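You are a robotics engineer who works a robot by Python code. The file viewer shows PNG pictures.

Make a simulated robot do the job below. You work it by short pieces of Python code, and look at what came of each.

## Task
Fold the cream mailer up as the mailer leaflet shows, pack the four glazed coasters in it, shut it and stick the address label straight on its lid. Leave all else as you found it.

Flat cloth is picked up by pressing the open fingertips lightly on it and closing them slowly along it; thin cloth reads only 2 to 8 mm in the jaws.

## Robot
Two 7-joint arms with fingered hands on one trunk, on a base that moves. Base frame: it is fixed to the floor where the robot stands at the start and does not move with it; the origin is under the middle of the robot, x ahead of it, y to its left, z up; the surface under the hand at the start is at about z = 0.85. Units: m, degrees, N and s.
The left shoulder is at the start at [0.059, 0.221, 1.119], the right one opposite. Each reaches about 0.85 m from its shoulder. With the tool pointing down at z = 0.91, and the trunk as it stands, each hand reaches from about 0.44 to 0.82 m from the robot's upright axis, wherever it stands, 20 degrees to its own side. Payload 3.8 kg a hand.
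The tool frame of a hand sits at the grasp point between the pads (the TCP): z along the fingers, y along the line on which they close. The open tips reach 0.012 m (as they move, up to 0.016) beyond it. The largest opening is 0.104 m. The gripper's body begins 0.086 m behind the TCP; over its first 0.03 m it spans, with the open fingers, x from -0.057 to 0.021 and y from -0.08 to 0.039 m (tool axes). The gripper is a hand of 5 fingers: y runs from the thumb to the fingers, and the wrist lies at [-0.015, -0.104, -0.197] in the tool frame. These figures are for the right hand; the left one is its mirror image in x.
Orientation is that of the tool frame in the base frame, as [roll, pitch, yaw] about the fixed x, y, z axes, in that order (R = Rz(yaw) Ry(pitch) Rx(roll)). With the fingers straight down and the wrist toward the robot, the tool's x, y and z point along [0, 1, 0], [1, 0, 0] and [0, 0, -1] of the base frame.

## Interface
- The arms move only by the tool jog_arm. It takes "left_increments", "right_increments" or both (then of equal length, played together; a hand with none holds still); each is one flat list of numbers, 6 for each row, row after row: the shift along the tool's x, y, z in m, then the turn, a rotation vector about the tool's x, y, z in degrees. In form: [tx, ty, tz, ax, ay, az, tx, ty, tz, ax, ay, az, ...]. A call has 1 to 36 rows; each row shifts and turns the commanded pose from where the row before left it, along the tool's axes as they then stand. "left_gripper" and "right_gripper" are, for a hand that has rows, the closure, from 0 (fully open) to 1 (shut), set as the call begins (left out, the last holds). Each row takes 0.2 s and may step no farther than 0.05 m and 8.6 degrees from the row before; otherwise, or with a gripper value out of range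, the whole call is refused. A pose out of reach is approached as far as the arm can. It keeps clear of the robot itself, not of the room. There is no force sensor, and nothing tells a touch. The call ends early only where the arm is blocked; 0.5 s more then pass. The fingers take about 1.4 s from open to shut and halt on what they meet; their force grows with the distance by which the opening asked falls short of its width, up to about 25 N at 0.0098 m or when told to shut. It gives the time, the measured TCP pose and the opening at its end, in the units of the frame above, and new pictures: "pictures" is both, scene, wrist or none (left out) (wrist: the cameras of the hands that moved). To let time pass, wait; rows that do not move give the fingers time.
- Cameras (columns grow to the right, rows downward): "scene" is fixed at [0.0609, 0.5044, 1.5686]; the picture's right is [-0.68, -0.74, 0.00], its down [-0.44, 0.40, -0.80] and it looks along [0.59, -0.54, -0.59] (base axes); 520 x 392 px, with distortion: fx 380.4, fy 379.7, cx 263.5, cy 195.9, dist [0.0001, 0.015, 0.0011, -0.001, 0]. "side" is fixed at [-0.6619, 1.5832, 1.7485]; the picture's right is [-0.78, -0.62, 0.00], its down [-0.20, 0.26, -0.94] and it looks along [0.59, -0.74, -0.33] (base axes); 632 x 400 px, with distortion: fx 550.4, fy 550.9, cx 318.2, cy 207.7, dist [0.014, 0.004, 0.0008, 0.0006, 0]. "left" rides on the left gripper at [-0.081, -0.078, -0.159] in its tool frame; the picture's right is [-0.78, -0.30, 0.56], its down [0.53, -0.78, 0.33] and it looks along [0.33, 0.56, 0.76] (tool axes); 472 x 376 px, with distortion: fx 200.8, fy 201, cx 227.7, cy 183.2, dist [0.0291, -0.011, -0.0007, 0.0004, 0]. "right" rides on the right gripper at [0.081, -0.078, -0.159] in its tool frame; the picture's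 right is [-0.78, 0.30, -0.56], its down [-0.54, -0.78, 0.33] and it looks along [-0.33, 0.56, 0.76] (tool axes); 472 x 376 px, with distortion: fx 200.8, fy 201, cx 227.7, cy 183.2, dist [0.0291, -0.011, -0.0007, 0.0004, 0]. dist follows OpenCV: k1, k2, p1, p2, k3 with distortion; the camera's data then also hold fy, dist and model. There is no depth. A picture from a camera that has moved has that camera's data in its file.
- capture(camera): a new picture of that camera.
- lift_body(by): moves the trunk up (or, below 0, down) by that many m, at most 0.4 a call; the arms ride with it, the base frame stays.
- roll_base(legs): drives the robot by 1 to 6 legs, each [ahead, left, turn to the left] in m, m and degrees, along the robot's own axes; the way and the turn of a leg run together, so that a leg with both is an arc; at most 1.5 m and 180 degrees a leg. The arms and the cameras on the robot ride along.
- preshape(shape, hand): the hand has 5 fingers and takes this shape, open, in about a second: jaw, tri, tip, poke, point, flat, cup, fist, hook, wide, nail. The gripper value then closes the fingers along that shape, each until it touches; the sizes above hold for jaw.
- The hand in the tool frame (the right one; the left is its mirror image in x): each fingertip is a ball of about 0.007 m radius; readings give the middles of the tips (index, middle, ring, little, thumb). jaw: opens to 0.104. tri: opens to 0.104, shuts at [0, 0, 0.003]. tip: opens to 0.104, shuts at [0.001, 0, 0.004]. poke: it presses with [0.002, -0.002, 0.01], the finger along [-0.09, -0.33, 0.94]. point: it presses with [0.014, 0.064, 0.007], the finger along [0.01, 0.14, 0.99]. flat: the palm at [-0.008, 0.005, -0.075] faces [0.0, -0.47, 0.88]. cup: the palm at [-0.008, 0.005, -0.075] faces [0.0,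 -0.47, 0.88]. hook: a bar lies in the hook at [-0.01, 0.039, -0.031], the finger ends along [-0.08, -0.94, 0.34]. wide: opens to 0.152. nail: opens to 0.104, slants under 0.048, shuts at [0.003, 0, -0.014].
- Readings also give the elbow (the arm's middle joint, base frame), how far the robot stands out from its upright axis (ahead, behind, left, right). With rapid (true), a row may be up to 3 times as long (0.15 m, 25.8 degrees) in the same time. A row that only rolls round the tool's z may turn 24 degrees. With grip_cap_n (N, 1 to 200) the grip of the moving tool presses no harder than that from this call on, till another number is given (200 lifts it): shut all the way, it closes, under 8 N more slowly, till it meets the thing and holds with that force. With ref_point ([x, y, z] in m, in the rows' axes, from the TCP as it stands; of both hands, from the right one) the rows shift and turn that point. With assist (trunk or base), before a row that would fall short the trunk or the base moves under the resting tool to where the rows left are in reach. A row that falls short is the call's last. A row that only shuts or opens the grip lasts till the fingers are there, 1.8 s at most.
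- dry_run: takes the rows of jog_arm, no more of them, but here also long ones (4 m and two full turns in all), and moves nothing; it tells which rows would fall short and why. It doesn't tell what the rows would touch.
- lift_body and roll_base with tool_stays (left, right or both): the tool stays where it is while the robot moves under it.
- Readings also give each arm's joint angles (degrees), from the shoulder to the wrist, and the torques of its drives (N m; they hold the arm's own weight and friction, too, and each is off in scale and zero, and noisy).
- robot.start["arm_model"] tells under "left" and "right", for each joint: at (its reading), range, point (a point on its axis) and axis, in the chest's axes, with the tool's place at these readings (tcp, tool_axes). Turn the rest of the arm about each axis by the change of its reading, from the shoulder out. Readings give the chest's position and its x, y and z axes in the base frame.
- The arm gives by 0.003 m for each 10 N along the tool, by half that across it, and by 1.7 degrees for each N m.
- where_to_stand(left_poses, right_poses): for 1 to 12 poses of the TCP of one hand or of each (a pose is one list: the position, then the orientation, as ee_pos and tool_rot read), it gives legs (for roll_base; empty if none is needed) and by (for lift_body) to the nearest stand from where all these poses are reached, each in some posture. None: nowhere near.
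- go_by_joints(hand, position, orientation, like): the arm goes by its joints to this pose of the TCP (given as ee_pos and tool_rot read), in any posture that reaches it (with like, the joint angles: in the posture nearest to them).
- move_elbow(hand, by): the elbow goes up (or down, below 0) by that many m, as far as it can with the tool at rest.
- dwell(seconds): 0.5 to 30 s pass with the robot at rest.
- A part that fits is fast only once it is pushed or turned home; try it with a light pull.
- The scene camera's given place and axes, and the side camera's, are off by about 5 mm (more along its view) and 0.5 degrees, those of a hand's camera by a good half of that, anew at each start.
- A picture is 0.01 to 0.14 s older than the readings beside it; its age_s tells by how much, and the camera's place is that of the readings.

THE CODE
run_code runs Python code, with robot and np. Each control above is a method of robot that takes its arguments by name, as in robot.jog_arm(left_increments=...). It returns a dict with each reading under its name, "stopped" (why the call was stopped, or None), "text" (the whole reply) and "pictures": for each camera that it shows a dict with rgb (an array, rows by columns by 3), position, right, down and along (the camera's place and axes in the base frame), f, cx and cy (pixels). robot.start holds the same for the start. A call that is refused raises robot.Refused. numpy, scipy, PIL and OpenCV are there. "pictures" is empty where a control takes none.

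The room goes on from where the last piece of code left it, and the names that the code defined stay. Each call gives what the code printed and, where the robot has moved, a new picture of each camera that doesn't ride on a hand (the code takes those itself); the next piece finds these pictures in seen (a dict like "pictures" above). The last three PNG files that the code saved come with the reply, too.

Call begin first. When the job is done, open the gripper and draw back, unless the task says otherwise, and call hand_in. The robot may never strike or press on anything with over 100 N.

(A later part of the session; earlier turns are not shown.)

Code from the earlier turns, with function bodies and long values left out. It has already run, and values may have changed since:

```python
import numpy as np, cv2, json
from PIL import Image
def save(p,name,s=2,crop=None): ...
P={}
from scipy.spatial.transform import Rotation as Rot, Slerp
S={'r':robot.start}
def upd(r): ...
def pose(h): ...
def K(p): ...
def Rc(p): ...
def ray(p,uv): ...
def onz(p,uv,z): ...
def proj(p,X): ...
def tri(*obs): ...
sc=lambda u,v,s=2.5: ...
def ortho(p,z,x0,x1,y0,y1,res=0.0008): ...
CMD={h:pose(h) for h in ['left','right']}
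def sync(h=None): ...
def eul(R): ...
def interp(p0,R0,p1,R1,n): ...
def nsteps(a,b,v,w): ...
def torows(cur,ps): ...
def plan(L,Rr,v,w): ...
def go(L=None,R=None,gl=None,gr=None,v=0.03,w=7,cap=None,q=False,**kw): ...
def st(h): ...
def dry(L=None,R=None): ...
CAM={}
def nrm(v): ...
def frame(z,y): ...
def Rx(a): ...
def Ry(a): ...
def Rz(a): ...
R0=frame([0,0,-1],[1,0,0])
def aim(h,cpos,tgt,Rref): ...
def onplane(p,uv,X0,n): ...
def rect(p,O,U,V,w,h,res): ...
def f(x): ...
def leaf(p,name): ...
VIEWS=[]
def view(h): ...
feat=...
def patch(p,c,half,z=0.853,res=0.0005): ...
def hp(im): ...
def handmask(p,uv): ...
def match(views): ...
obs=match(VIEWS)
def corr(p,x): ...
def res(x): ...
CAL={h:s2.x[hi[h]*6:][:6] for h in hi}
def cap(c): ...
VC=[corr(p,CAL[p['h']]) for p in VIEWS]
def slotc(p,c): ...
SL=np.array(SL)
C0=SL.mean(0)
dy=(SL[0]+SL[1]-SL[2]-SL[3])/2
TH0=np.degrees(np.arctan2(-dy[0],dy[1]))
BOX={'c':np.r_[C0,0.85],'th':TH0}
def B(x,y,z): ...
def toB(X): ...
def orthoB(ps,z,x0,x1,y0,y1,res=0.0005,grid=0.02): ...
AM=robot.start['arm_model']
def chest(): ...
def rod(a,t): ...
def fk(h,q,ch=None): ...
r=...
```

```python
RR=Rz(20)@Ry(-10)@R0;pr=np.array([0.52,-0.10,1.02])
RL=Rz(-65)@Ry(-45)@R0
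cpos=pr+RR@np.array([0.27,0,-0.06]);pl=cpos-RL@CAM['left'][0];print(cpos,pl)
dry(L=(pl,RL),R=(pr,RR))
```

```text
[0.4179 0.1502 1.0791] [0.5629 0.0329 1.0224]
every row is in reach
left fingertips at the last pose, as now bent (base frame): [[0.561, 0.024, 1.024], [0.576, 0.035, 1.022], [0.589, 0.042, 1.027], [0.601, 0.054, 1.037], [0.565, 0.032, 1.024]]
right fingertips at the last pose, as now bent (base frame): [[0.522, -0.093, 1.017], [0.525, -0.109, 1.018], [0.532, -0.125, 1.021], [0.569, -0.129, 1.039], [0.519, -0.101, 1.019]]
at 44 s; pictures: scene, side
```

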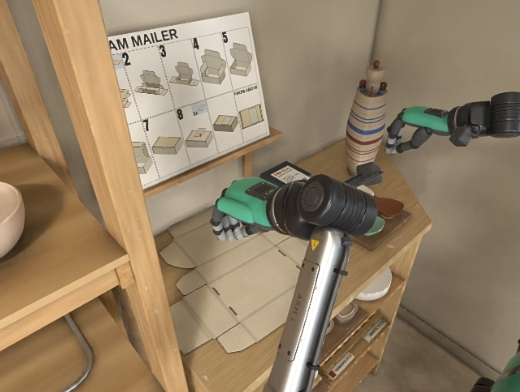

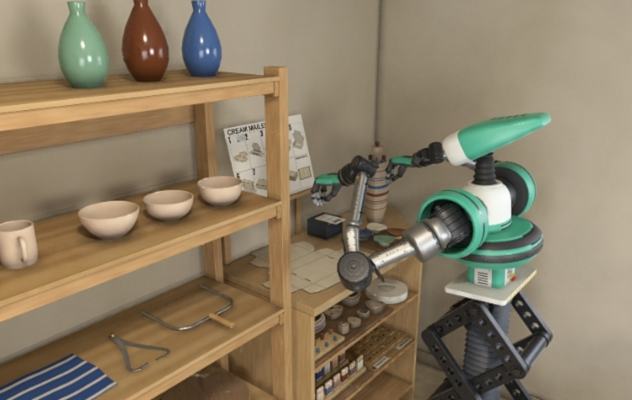

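```python
go(L=(pl,RL),R=(pr,RR))
def side_view(p,h='right',x=0.0):
    t,R=pose(h);res=0.0006
    im=rect(p,t+R@np.array([x,0.13,-0.22]),-R[:,1],R[:,2],0.27,0.26,res)
    for y in np.arange(-0.12,0.121,0.02):
        for z in np.arange(-0.2,0.03,0.02):
            cv2.drawMarker(im,(int((0.13-y)/res),int((z+.22)/res)),(255,0,0) if abs(y)>1e-6 and abs(z)>1e-6 else (0,0,255),cv2.MARKER_CROSS,4,1)
    return im
ims=[];SH={}
def shp(s,h):
    r=upd(robot.preshape(shape=s,hand=h));return r
for s_,g in [('jaw',0),('jaw',1),('nail',0.6),('poke',0),('point',0),('flat',0)]:
    shp(s_,'right')
    if g: go(gr=g,q=True);upd(robot.dwell(seconds=0.5))
    print(s_,g,S['r']['right_width'],S['r']['right_fingertips'])
    im=side_view(cap('left'));cv2.putText(im,'%s %.1f'%(s_,g),(5,20),0,.7,(255,255,0),2);ims.append(im)
Image.fromarray(np.vstack([np.hstack(ims[:3]),np.hstack(ims[3:])])).save('a.png');save(P['left'],'b.png',2)
```

```text
left p [0.5642 0.0323 1.0248] err mm [ 1.3 -0.6  2.4] rot err [ 0.   0.  -0.5] w 0.0 q [50.0, 17.9, -24.1, 67.5, 99.1, -55.5, -65.4] elb [0.1728, 0.3025, 1.0299]
right p [ 0.5185 -0.1004  1.0202] err mm [-1.5 -0.4  0.2] rot err [-0.2  0.2  0.1] w 0.0001 q [71.3, 41.5, -62.6, 99.2, 48.9, -63.9, 34.6] elb [0.1741, -0.3922, 1.1261]
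jaw 0 0.0967 [[0.0058, 0.0565, 0.0035], [-0.011, 0.0566, 0.0042], [-0.0275, 0.0584, 0.0006], [-0.0431, 0.0545, -0.0183], [0.0004, -0.0565, 0.0016]]
jaw 1 0.0001 [[0.0066, 0.0035, 0.004], [-0.0103, 0.0011, 0.0026], [-0.0268, 0.0036, -0.0007], [-0.0426, 0.0056, -0.0129], [-0.0009, -0.0004, 0.0017]]
nail 0.6 0.0419 [[0.0002, 0.0283, -0.0133], [-0.0084, -0.0037, -0.0467], [-0.0241, -0.0071, -0.0569], [-0.0363, -0.0082, -0.0624], [0.0003, -0.0284, -0.0146]]
poke 0 0.0 [[0.0019, 0.0038, 0.0038], [-0.0092, -0.0039, -0.0453], [-0.0247, -0.0069, -0.0517], [-0.0366, -0.0078, -0.0564], [0.0113, 0.0018, -0.0391]]
point 0 0.0 [[0.0141, 0.0637, 0.0016], [-0.0099, -0.0073, -0.0544], [-0.0259, -0.0108, -0.059], [-0.0368, -0.0108, -0.0609], [0.0182, 0.0324, -0.0272]]
flat 0 0.0 [[0.0122, 0.0913, -0.0186], [-0.0106, 0.0978, -0.0117], [-0.0328, 0.0888, -0.015], [-0.0553, 0.068, -0.0292], [0.0418, 0.0559, -0.0476]]
at 60 s; pictures: scene, side, a.png, b.png
```

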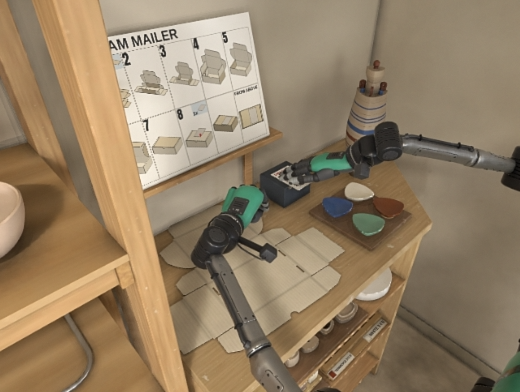

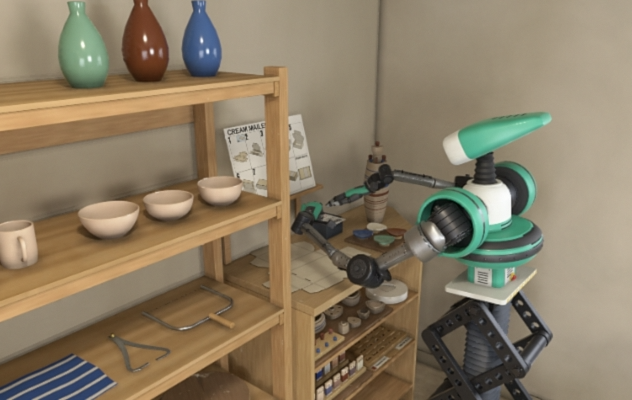

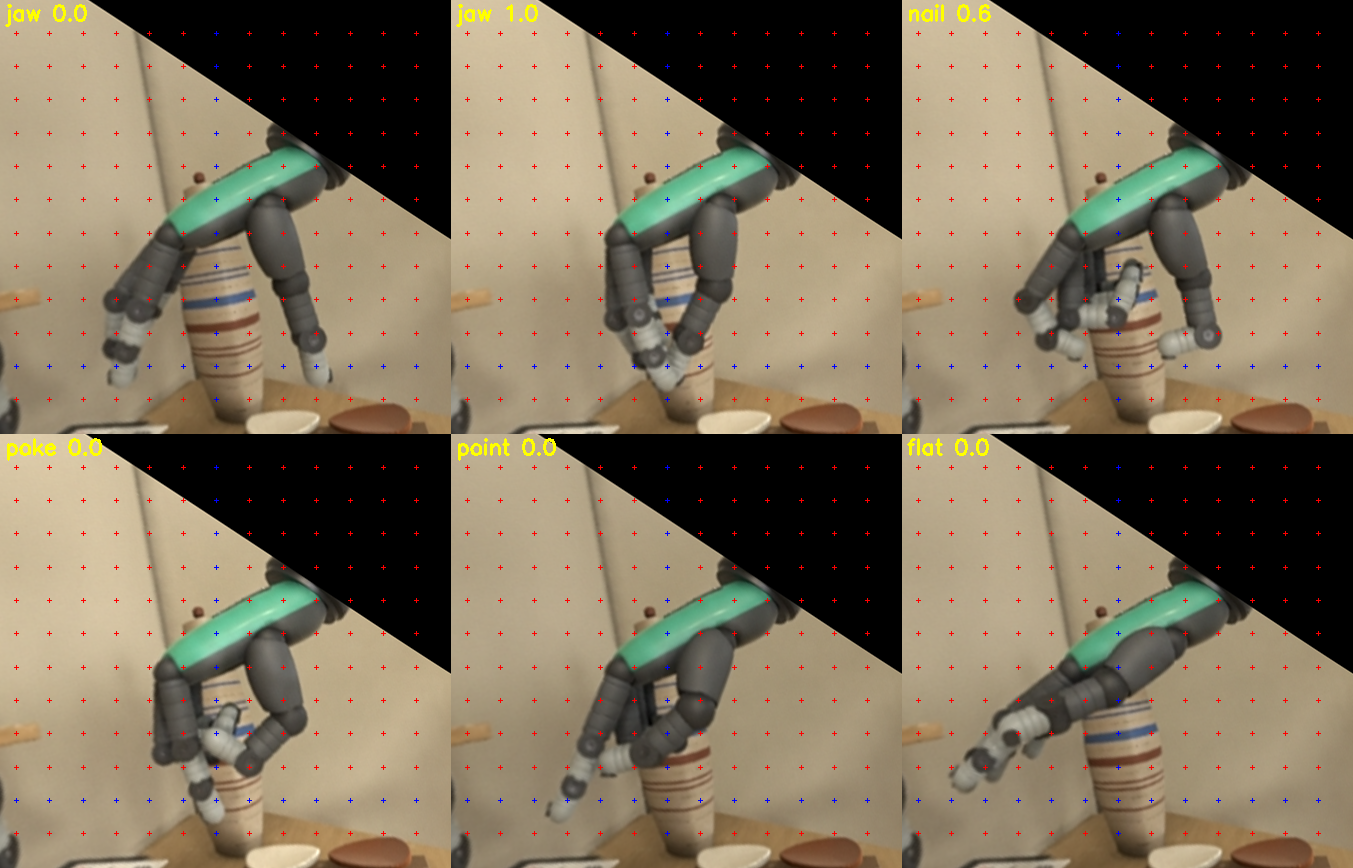

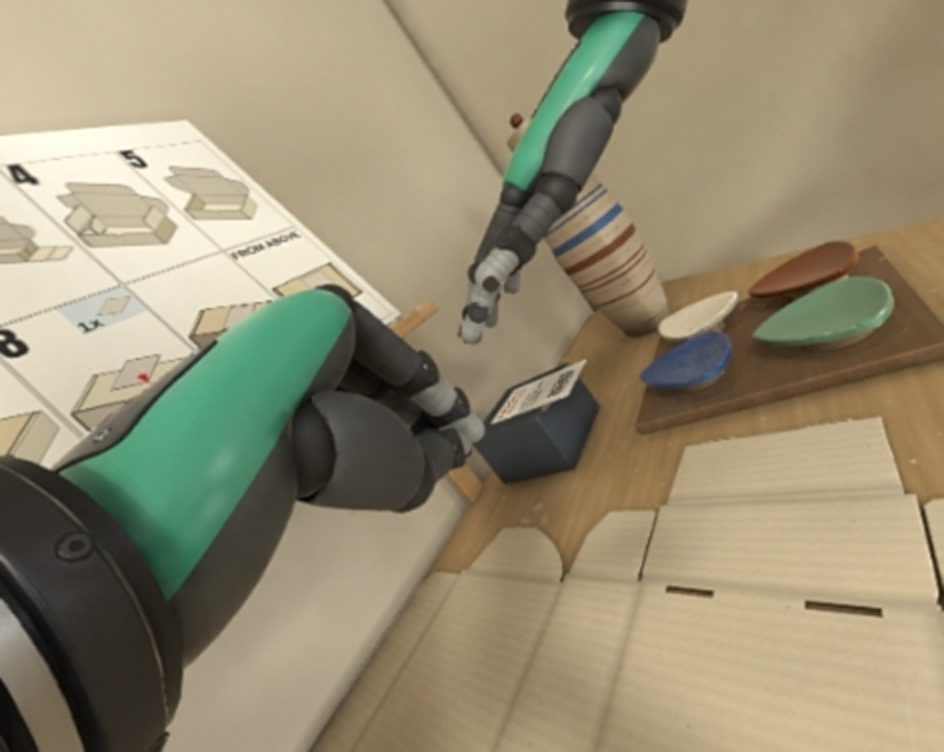

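```python
def H(yaw=0,pitch=0,roll=0):
    "yaw about z, pitch>0 swings the fingers forward, roll about the forward axis"
    return Rz(yaw)@Rx(roll)@Ry(-pitch)@R0
def mir(h,v): v=np.array(v,float);return v*np.array([-1,1,1]) if h=='left' else v
def tips(h):
    p,R=pose(h);return p+np.array(S['r'][h+'_fingertips'])@R.T
def at(X,R,off): return (np.array(X,float)-R@np.array(off,float),R)
shp('poke','right');shp('poke','left')
POKE={h:np.array(S['r'][h+'_fingertips'][0]) for h in ['left','right']};print(POKE)
RLp=H(-25,19);RRp=H(25,19)
go(L=at(B(0,0.09,0.12),RLp,POKE['left']))
go(L=at(B(0,0.09,0.03),RLp,POKE['left']),R=at(B(0,-0.09,0.03),RRp,POKE['right']))
for z in [0.018,0.014,0.012,0.010,0.008]:
    go(L=at(B(0,0.09,z),RLp,POKE['left']),R=at(B(0,-0.09,z),RRp,POKE['right']),q=True)
    print(z,[(toB(tips(h)[0]),S['r'][h+'_fingertips'][0]) for h in ['left','right']],S['r']['left_joint torques'][:4],S['r']['right_joint torques'][:4])
save(cap('left'),'a.png');save(cap('right'),'b.png')
```

```text
{'left': array([-0.0025,  0.003 ,  0.0038]), 'right': array([0.0035, 0.0015, 0.0032])}
left p [0.5292 0.1712 0.976 ] err mm [0.5 0.1 3.4] rot err [-0.1  0.   0.1] w 0.0 q [39.7, 39.4, -29.5, 100.0, 45.5, -54.8, 7.2] elb [0.1075, 0.3961, 1.0287]
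left p [0.53   0.1705 0.8838] err mm [ 1.3 -0.6  1.2] rot err [-0.   0.1 -0.1] w 0.0 q [32.7, 37.4, -31.8, 93.8, 42.5, -43.5, 3.6] elb [0.0875, 0.388, 1.0039]
right p [ 0.5155 -0.0173  0.8823] err mm [ 0.5 -0.9 -0.2] rot err [-0.   0.1 -0.1] w 0.0 q [56.3, 32.2, -69.1, 93.2, 21.7, -44.2, 46.0] elb [0.1673, -0.3528, 1.0519]
0.018 [(array([-0.0033,  0.091 ,  0.0191]), [-0.0017, -0.001, 0.003]), (array([-0.0005, -0.0907,  0.0183]), [0.0035, 0.0015, 0.0032])] [13.36, 3.56, 5.32, 5.4] [11.56, 0.34, 9.0, 4.36]
0.014 [(array([-0.003 ,  0.0924,  0.0141]), [-0.0017, -0.001, 0.003]), (array([ 0.0001, -0.0927,  0.014 ]), [0.0035, 0.0015, 0.0032])] [13.3, 3.32, 5.16, 5.25] [11.33, -0.38, 8.77, 3.82]
0.012 [(array([-0.0017,  0.0921,  0.0127]), [-0.0017, -0.001, 0.003]), (array([ 0.0012, -0.0909,  0.0118]), [0.0035, 0.0015, 0.0032])] [13.42, 3.13, 5.15, 4.94] [11.37, -0.31, 8.85, 3.81]
0.01 [(array([-0.0018,  0.0913,  0.0118]), [-0.0017, -0.001, 0.003]), (array([-0.0013, -0.0925,  0.0096]), [0.0035, 0.0015, 0.0032])] [13.13, 3.43, 5.18, 5.31] [11.43, -0.08, 8.83, 4.28]
0.008 [(array([-0.0015,  0.0911,  0.0098]), [-0.0017, -0.001, 0.003]), (array([ 0.0008, -0.0926,  0.0111]), [0.0018, 0.0011, 0.0029])] [13.15, 3.13, 5.31, 5.23] [10.31, 0.74, 7.29, 3.6]
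at 69 s; pictures: scene, side, a.png, b.png
```

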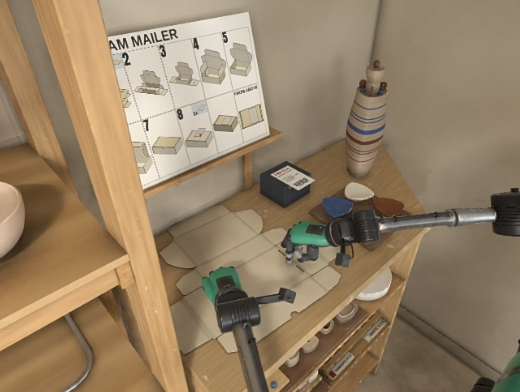

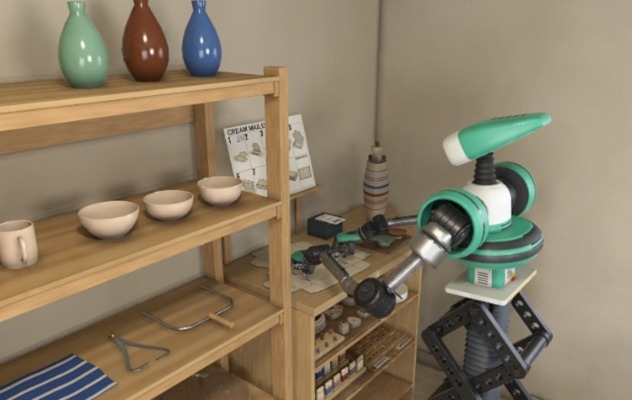

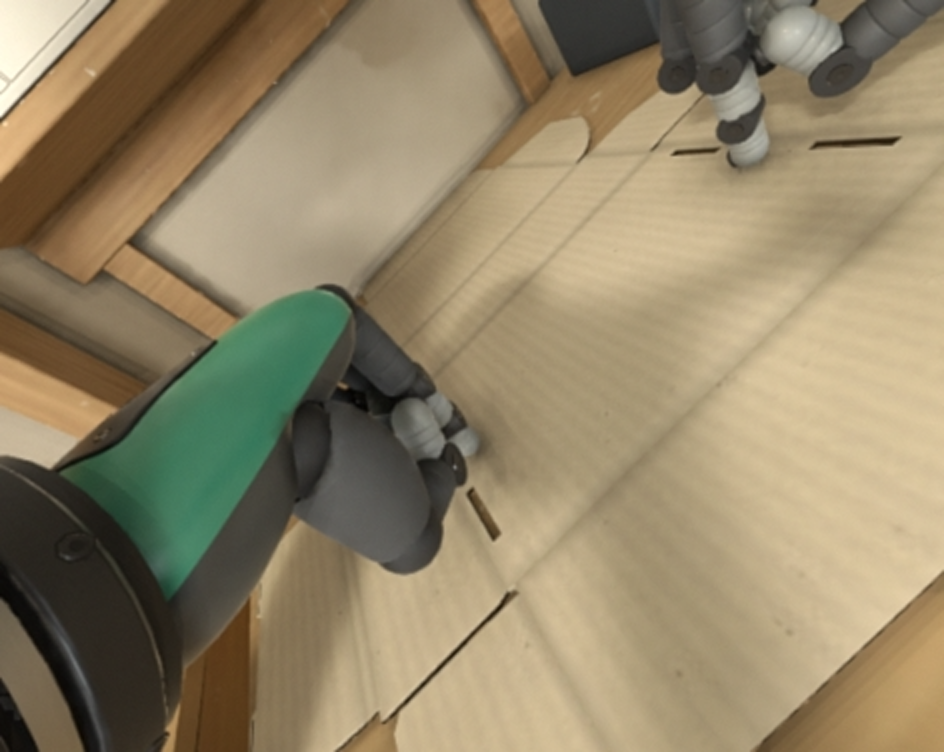

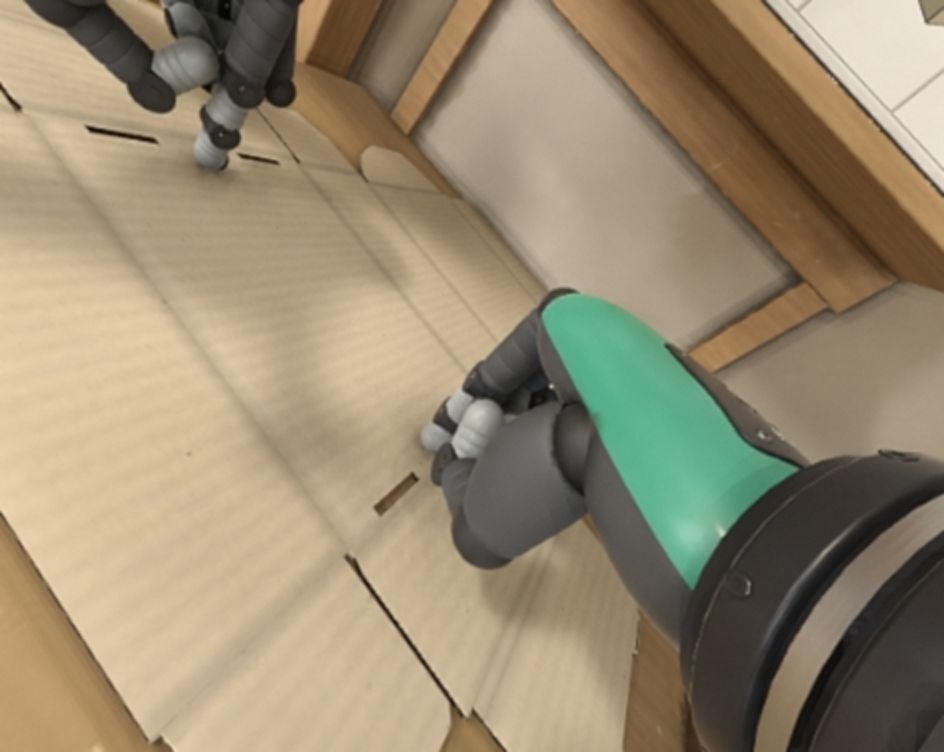

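```python
def tq(h): return np.array(S['r'][h+'_joint torques'])
def force(h,t0,X=None):
    p,R,pts,axs=fk(h,S['r'][h+'_joint angles']);X=p if X is None else X
    J=np.cross(axs,X-pts);wgt=np.array([1,1,1,1.5,3,3,3.])
    return -np.linalg.lstsq(J*wgt[:,None],(tq(h)-t0)*wgt,rcond=None)[0]
t0={h:tq(h) for h in ['left','right']}
go(L=at(B(0,0.09,0.0045),RLp,POKE['left']),R=at(B(0,-0.09,0.007),RRp,POKE['right']),q=True)
print([(force(h,t0[h]),toB(tips(h)[0])) for h in t0])
c0=BOX['c'].copy();th0=BOX['th'];Ls=[];Rs=[]
for a in np.linspace(0,1,5)[1:]:
    BOX['c']=c0+a*(np.array([0.435,0.070,0.85])-c0);BOX['th']=th0*(1-a)
    Ls.append(at(B(0,0.09,0.0045),RLp,POKE['left']));Rs.append(at(B(0,-0.09,0.007),RRp,POKE['right']))
go(L=Ls,R=Rs,v=0.008)
print([(force(h,t0[h]),toB(tips(h)[0])) for h in t0])
Image.fromarray(orthoB([cap('left'),cap('right')],0.003,-0.15,0.35,-0.27,0.27,0.0005)).save('a.png')
```

```text
[(array([-0.7195,  0.486 ,  4.1622]), array([-0.0025,  0.0904,  0.009 ])), (array([-2.0791, -1.1452,  1.9025]), array([ 0.0009, -0.0921,  0.0109]))]
left p [0.4344 0.1621 0.8619] err mm [ 2.  -1.9  4.8] rot err [ 0.  -0.2 -0.1] w 0.0 q [13.1, 44.2, -26.1, 113.1, 31.6, -41.8, 14.3] elb [0.0094, 0.415, 0.993]
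right p [ 0.4344 -0.0242  0.8612] err mm [0.2 0.  1.7] rot err [-0.   0.1 -0.1] w 0.0 q [45.9, 39.8, -68.4, 109.5, 10.2, -49.0, 54.1] elb [0.1197, -0.3873, 1.0329]
[(array([ 4.347 , -0.5126,  4.4032]), array([0.0014, 0.0889, 0.0079])), (array([ 3.7724,  1.2722, -1.8848]), array([ 0.0012, -0.0906,  0.009 ]))]
at 73 s; pictures: scene, side, a.png
```

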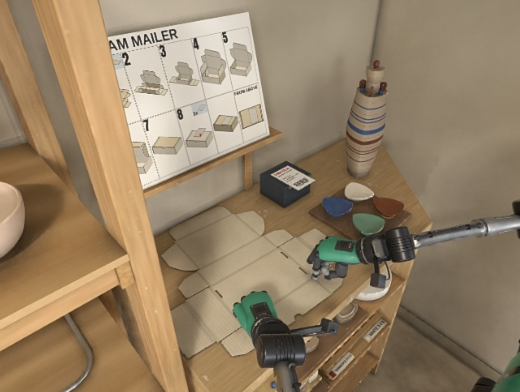

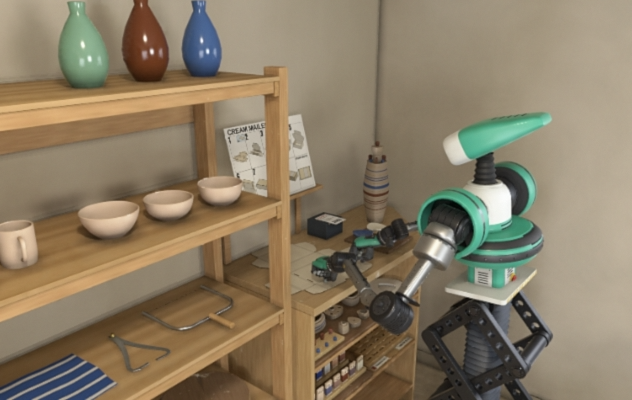

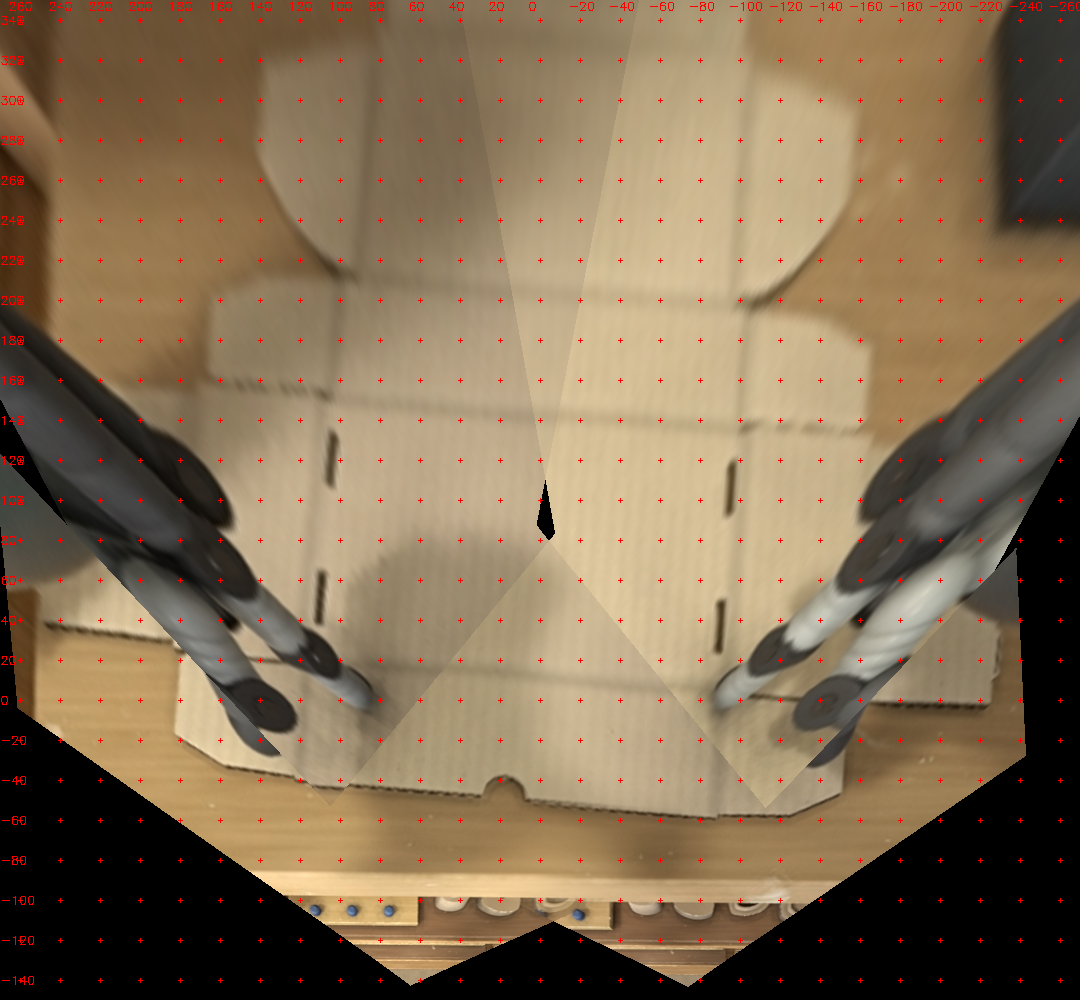

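```python
def up(h,dz,dx=0,dy=0): return (CMD[h][0]+np.array([dx,dy,dz]),CMD[h][1])
go(L=up('left',0.07),R=up('right',0.07),q=True)
shp('flat','left');shp('flat','right')
FL={h:np.array(S['r'][h+'_fingertips'][1]) for h in ['left','right']};print(FL)
BOX['c']=np.array([0.514,0.077,0.85]);BOX['th']=-4.0
RLf=H(-20,8);RRf=H(20,8)
go(L=at(B(0.02,0.085,0.03),RLf,FL['left']),R=at(B(0.02,-0.085,0.03),RRf,FL['right']))
go(L=at(B(0.02,0.085,0.016),RLf,FL['left']),R=at(B(0.02,-0.085,0.016),RRf,FL['right']),q=True)
t0={h:tq(h) for h in ['left','right']}
for z in [0.009,0.006,0.003]:
    go(L=at(B(0.02,0.085,z-.001),RLf,FL['left']),R=at(B(0.02,-0.085,z),RRf,FL['right']),q=True)
    print(z,[(force(h,t0[h],tips(h)[1]),toB(tips(h)[1])) for h in t0])
save(cap('left'),'a.png');save(cap('right'),'b.png')
```

```text
{'left': array([ 0.011 ,  0.1065, -0.0188]), 'right': array([-0.0118,  0.1037, -0.017 ])}
left p [0.4396 0.1845 0.849 ] err mm [ 0.1 -0.7  2.4] rot err [ 0.2 -0.1 -0. ] w 0.0 q [20.4, 42.6, -28.4, 109.0, 33.3, -55.9, 16.7] elb [0.0402, 0.4102, 0.9984]
right p [ 0.4294 -0.0345  0.8481] err mm [-0.3 -2.1 -0.6] rot err [-0.   0.1  0. ] w 0.0 q [50.9, 36.8, -69.7, 106.4, 21.5, -59.9, 51.8] elb [0.1414, -0.3739, 1.0411]
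0.009 [(array([ 1.0197, -0.1823, -0.5682]), array([0.0205, 0.085 , 0.0102])), (array([-1.4127, -0.7642,  1.2957]), array([ 0.0215, -0.0849,  0.0122]))]
0.006 [(array([-1.29  ,  0.6119,  1.162 ]), array([0.0208, 0.0846, 0.0093])), (array([-2.6957, -1.7868,  2.1355]), array([ 0.0213, -0.0848,  0.0105]))]
0.003 [(array([-0.1113,  0.1895,  1.5106]), array([0.0213, 0.0834, 0.0098])), (array([-1.9749, -0.9973,  2.7264]), array([ 0.0212, -0.0848,  0.0099]))]
at 80 s; pictures: scene, side, a.png, b.png
```

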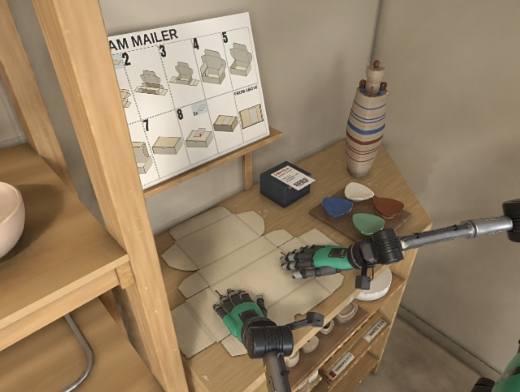

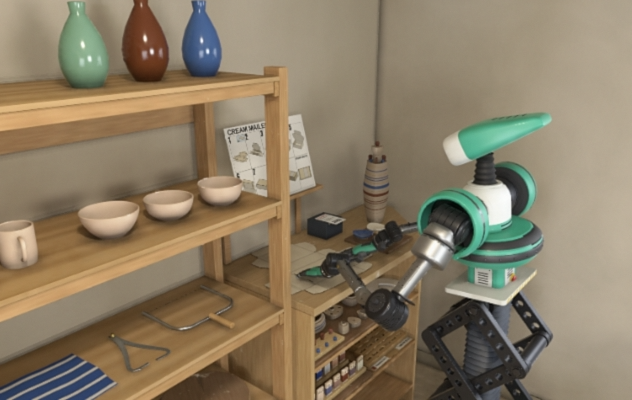

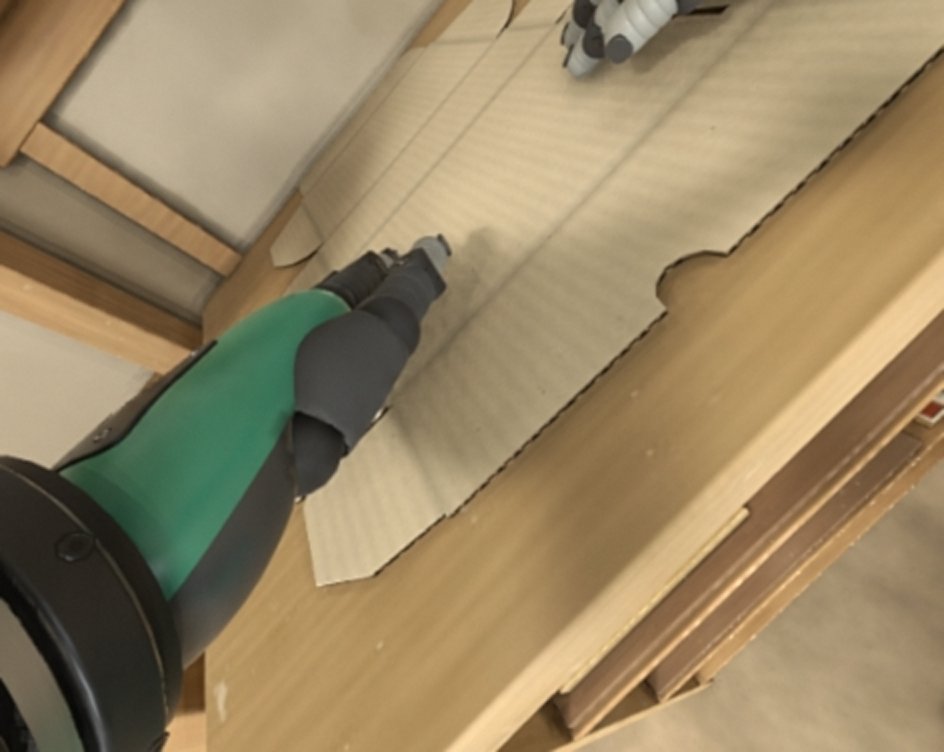

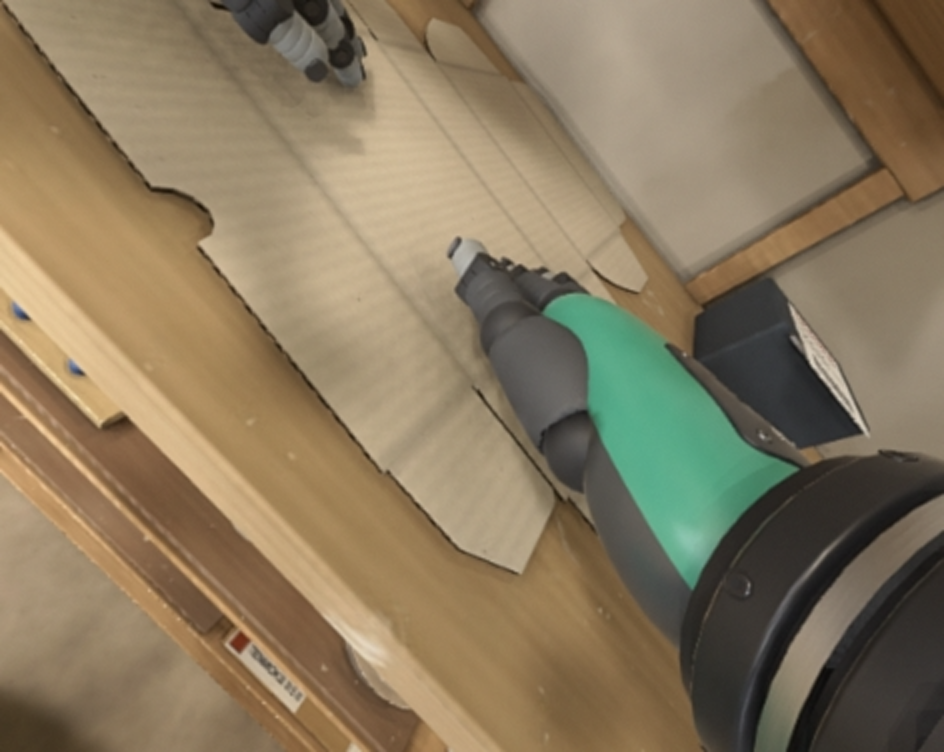

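```python
c0=BOX['c'].copy();th0=BOX['th'];Ls=[];Rs=[]
for a in np.linspace(0,1,5):
    BOX['c']=c0+a*(np.array([0.435,0.070,0.85])-c0);BOX['th']=th0*(1-a)
    Ls.append(at(B(0.02,0.085,-0.003),RLf,FL['left']));Rs.append(at(B(0.02,-0.085,-0.002),RRf,FL['right']))
go(L=Ls,R=Rs,v=0.008)
print([(force(h,t0[h]),toB(tips(h)[1])) for h in t0])
Image.fromarray(orthoB([cap('left'),cap('right')],0.003,-0.15,0.35,-0.27,0.27,0.0005)).save('a.png')
```

```text
left p [0.3577 0.1783 0.8201] err mm [ 3.1 -1.5  6.5] rot err [-0.3 -1.5  0.1] w 0.0 q [1.9, 49.0, -25.0, 122.3, 22.5, -49.3, 26.5] elb [-0.0303, 0.4326, 1.0041]
right p [ 0.358  -0.0387  0.8208] err mm [ 1.3 -0.5  4.1] rot err [ 0.4 -0.9 -0. ] w 0.0961 q [41.5, 42.3, -71.9, 117.5, 9.2, -61.2, 59.6] elb [0.0987, -0.3964, 1.0273]
[(array([ 8.2781, -1.9467,  6.7226]), array([0.0211, 0.0842, 0.0077])), (array([5.0061, 2.3207, 5.689 ]), array([ 0.0231, -0.083 ,  0.0075]))]
at 84 s; pictures: scene, side, a.png
```

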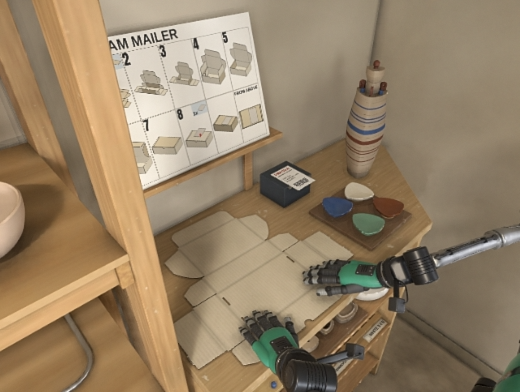

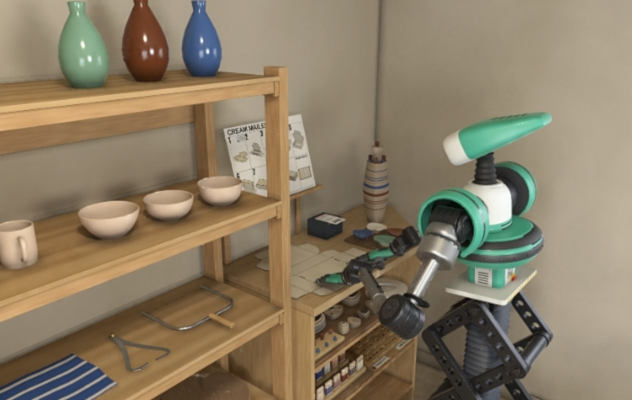

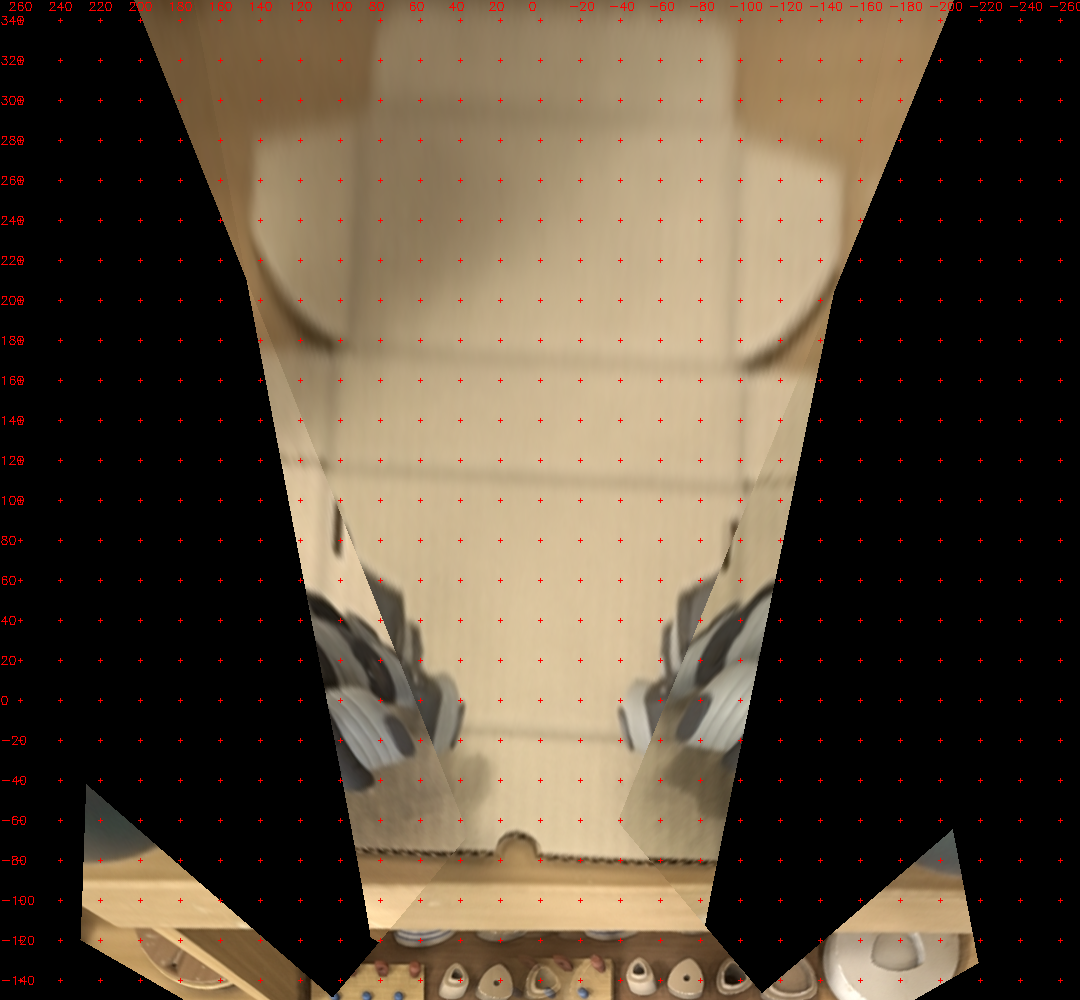

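```python
go(L=up('left',0.08),R=up('right',0.08),q=True)
shp('poke','right');shp('poke','left')
POKE={'left':np.array([-0.002,0.001,0.0035]),'right':np.array([0.002,0.002,0.0035])}
BOX['c']=np.array([0.4835,0.0765,0.85]);BOX['th']=-2.0
RLp=H(-15,22);RRp=H(15,22)
go(L=at(B(0.085,0.205,0.05),RLp,POKE['left']),R=at(B(0.085,-0.205,0.05),RRp,POKE['right']))
Image.fromarray(orthoB([cap('left'),cap('right')],0.003,-0.15,0.35,-0.29,0.29,0.0005)).save('a.png')
```

```text
STOPPED: stopped in row 9 (left hand): the arm was blocked; the commanded pose is now the measured one
t: 88.9
left_ee_pos: [0.5473, 0.2602, 0.9033]
left_tool_rot: [159.9, 0.5, 73.5]
left_width: 0.0
left_shape: poke
left_fingertips: [[-0.0028, 0.0012, 0.0027], [0.0092, -0.0047, -0.0469], [0.0252, -0.0074, -0.0555], [0.0366, -0.0086, -0.0604], [-0.0061, -0.0033, -0.0411]]
left_joint angles: [31.4, 42.5, -25.0, 90.7, 45.7, -42.3, 3.7]
left_joint torques: [13.48, 7.68, 7.45, 2.3, -0.18, 1.02, 0.03]
left_elbow: [0.0763, 0.4112, 1.0217]
right_ee_pos: [0.5342, -0.1252, 0.902]
right_tool_rot: [159.9, -0.4, 105.1]
right_width: 0.0002
right_shape: poke
right_fingertips: [[0.002, 0.0005, 0.0031], [-0.009
at 89 s; pictures: scene, side, a.png
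```

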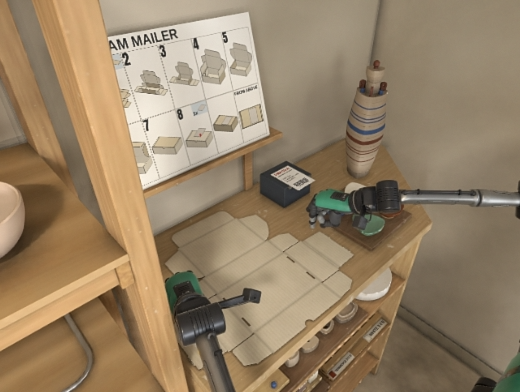

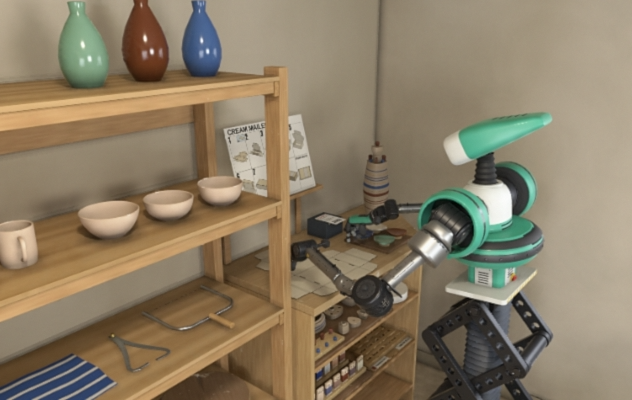

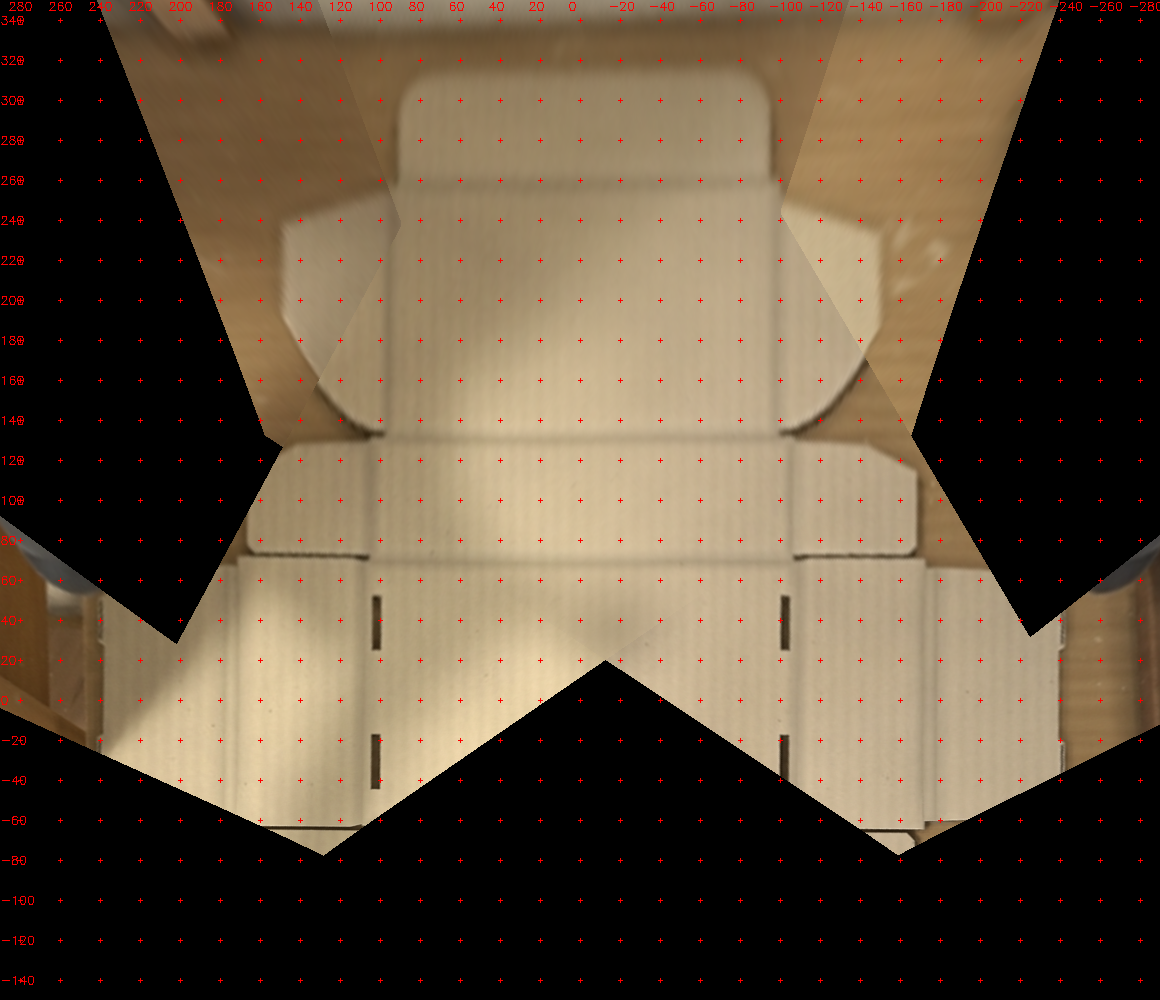

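```python
a=fk('left',S['r']['left_joint angles']);print(a[2],a[3])
go(L=up('left',0.0,-0.01,-0.04))
go(L=([0.47,0.18,0.98],H(0,20,-10)))
p=cap('left');save(p,'a.png',2.5);save(cap('side'),'b.png',4,(200,150,400,350));save(cap('scene'),'c.png',2.5)
```

```text
[[-0.0483  0.1515  1.2065]
 [-0.0483  0.2205  1.2065]
 [-0.0192  0.2798  1.1489]
 [ 0.0764  0.4088  1.019 ]
 [ 0.1846  0.3951  1.0166]
 [ 0.3928  0.3237  1.0524]
 [ 0.4369  0.3104  1.0225]] [[-0.0002 -1.     -0.0011]
 [ 0.8928 -0.0007  0.4503]
 [-0.3321 -0.6763  0.6575]
 [-0.1016 -0.6674 -0.7377]
 [-0.9336  0.3201 -0.1609]
 [-0.3169 -0.9473 -0.0461]
 [-0.803   0.2422  0.5445]]
left p [0.5381 0.2232 0.9018] err mm [ 0.8  3.  -1.5] rot err [0.2 0.3 0.3] w 0.0 q [30.1, 39.3, -25.8, 95.3, 37.3, -45.2, 10.4] elb [0.0758, 0.3988, 1.0074]
left p [0.4716 0.1824 0.9791] err mm [ 1.6  2.4 -0.9] rot err [ 0.2 -0.1  0.1] w 0.0 q [22.3, 34.4, -18.5, 120.1, 17.4, -68.3, 39.4] elb [0.0569, 0.3805, 0.9803]
at 91 s; pictures: scene, side, a.png, b.png, c.png
```

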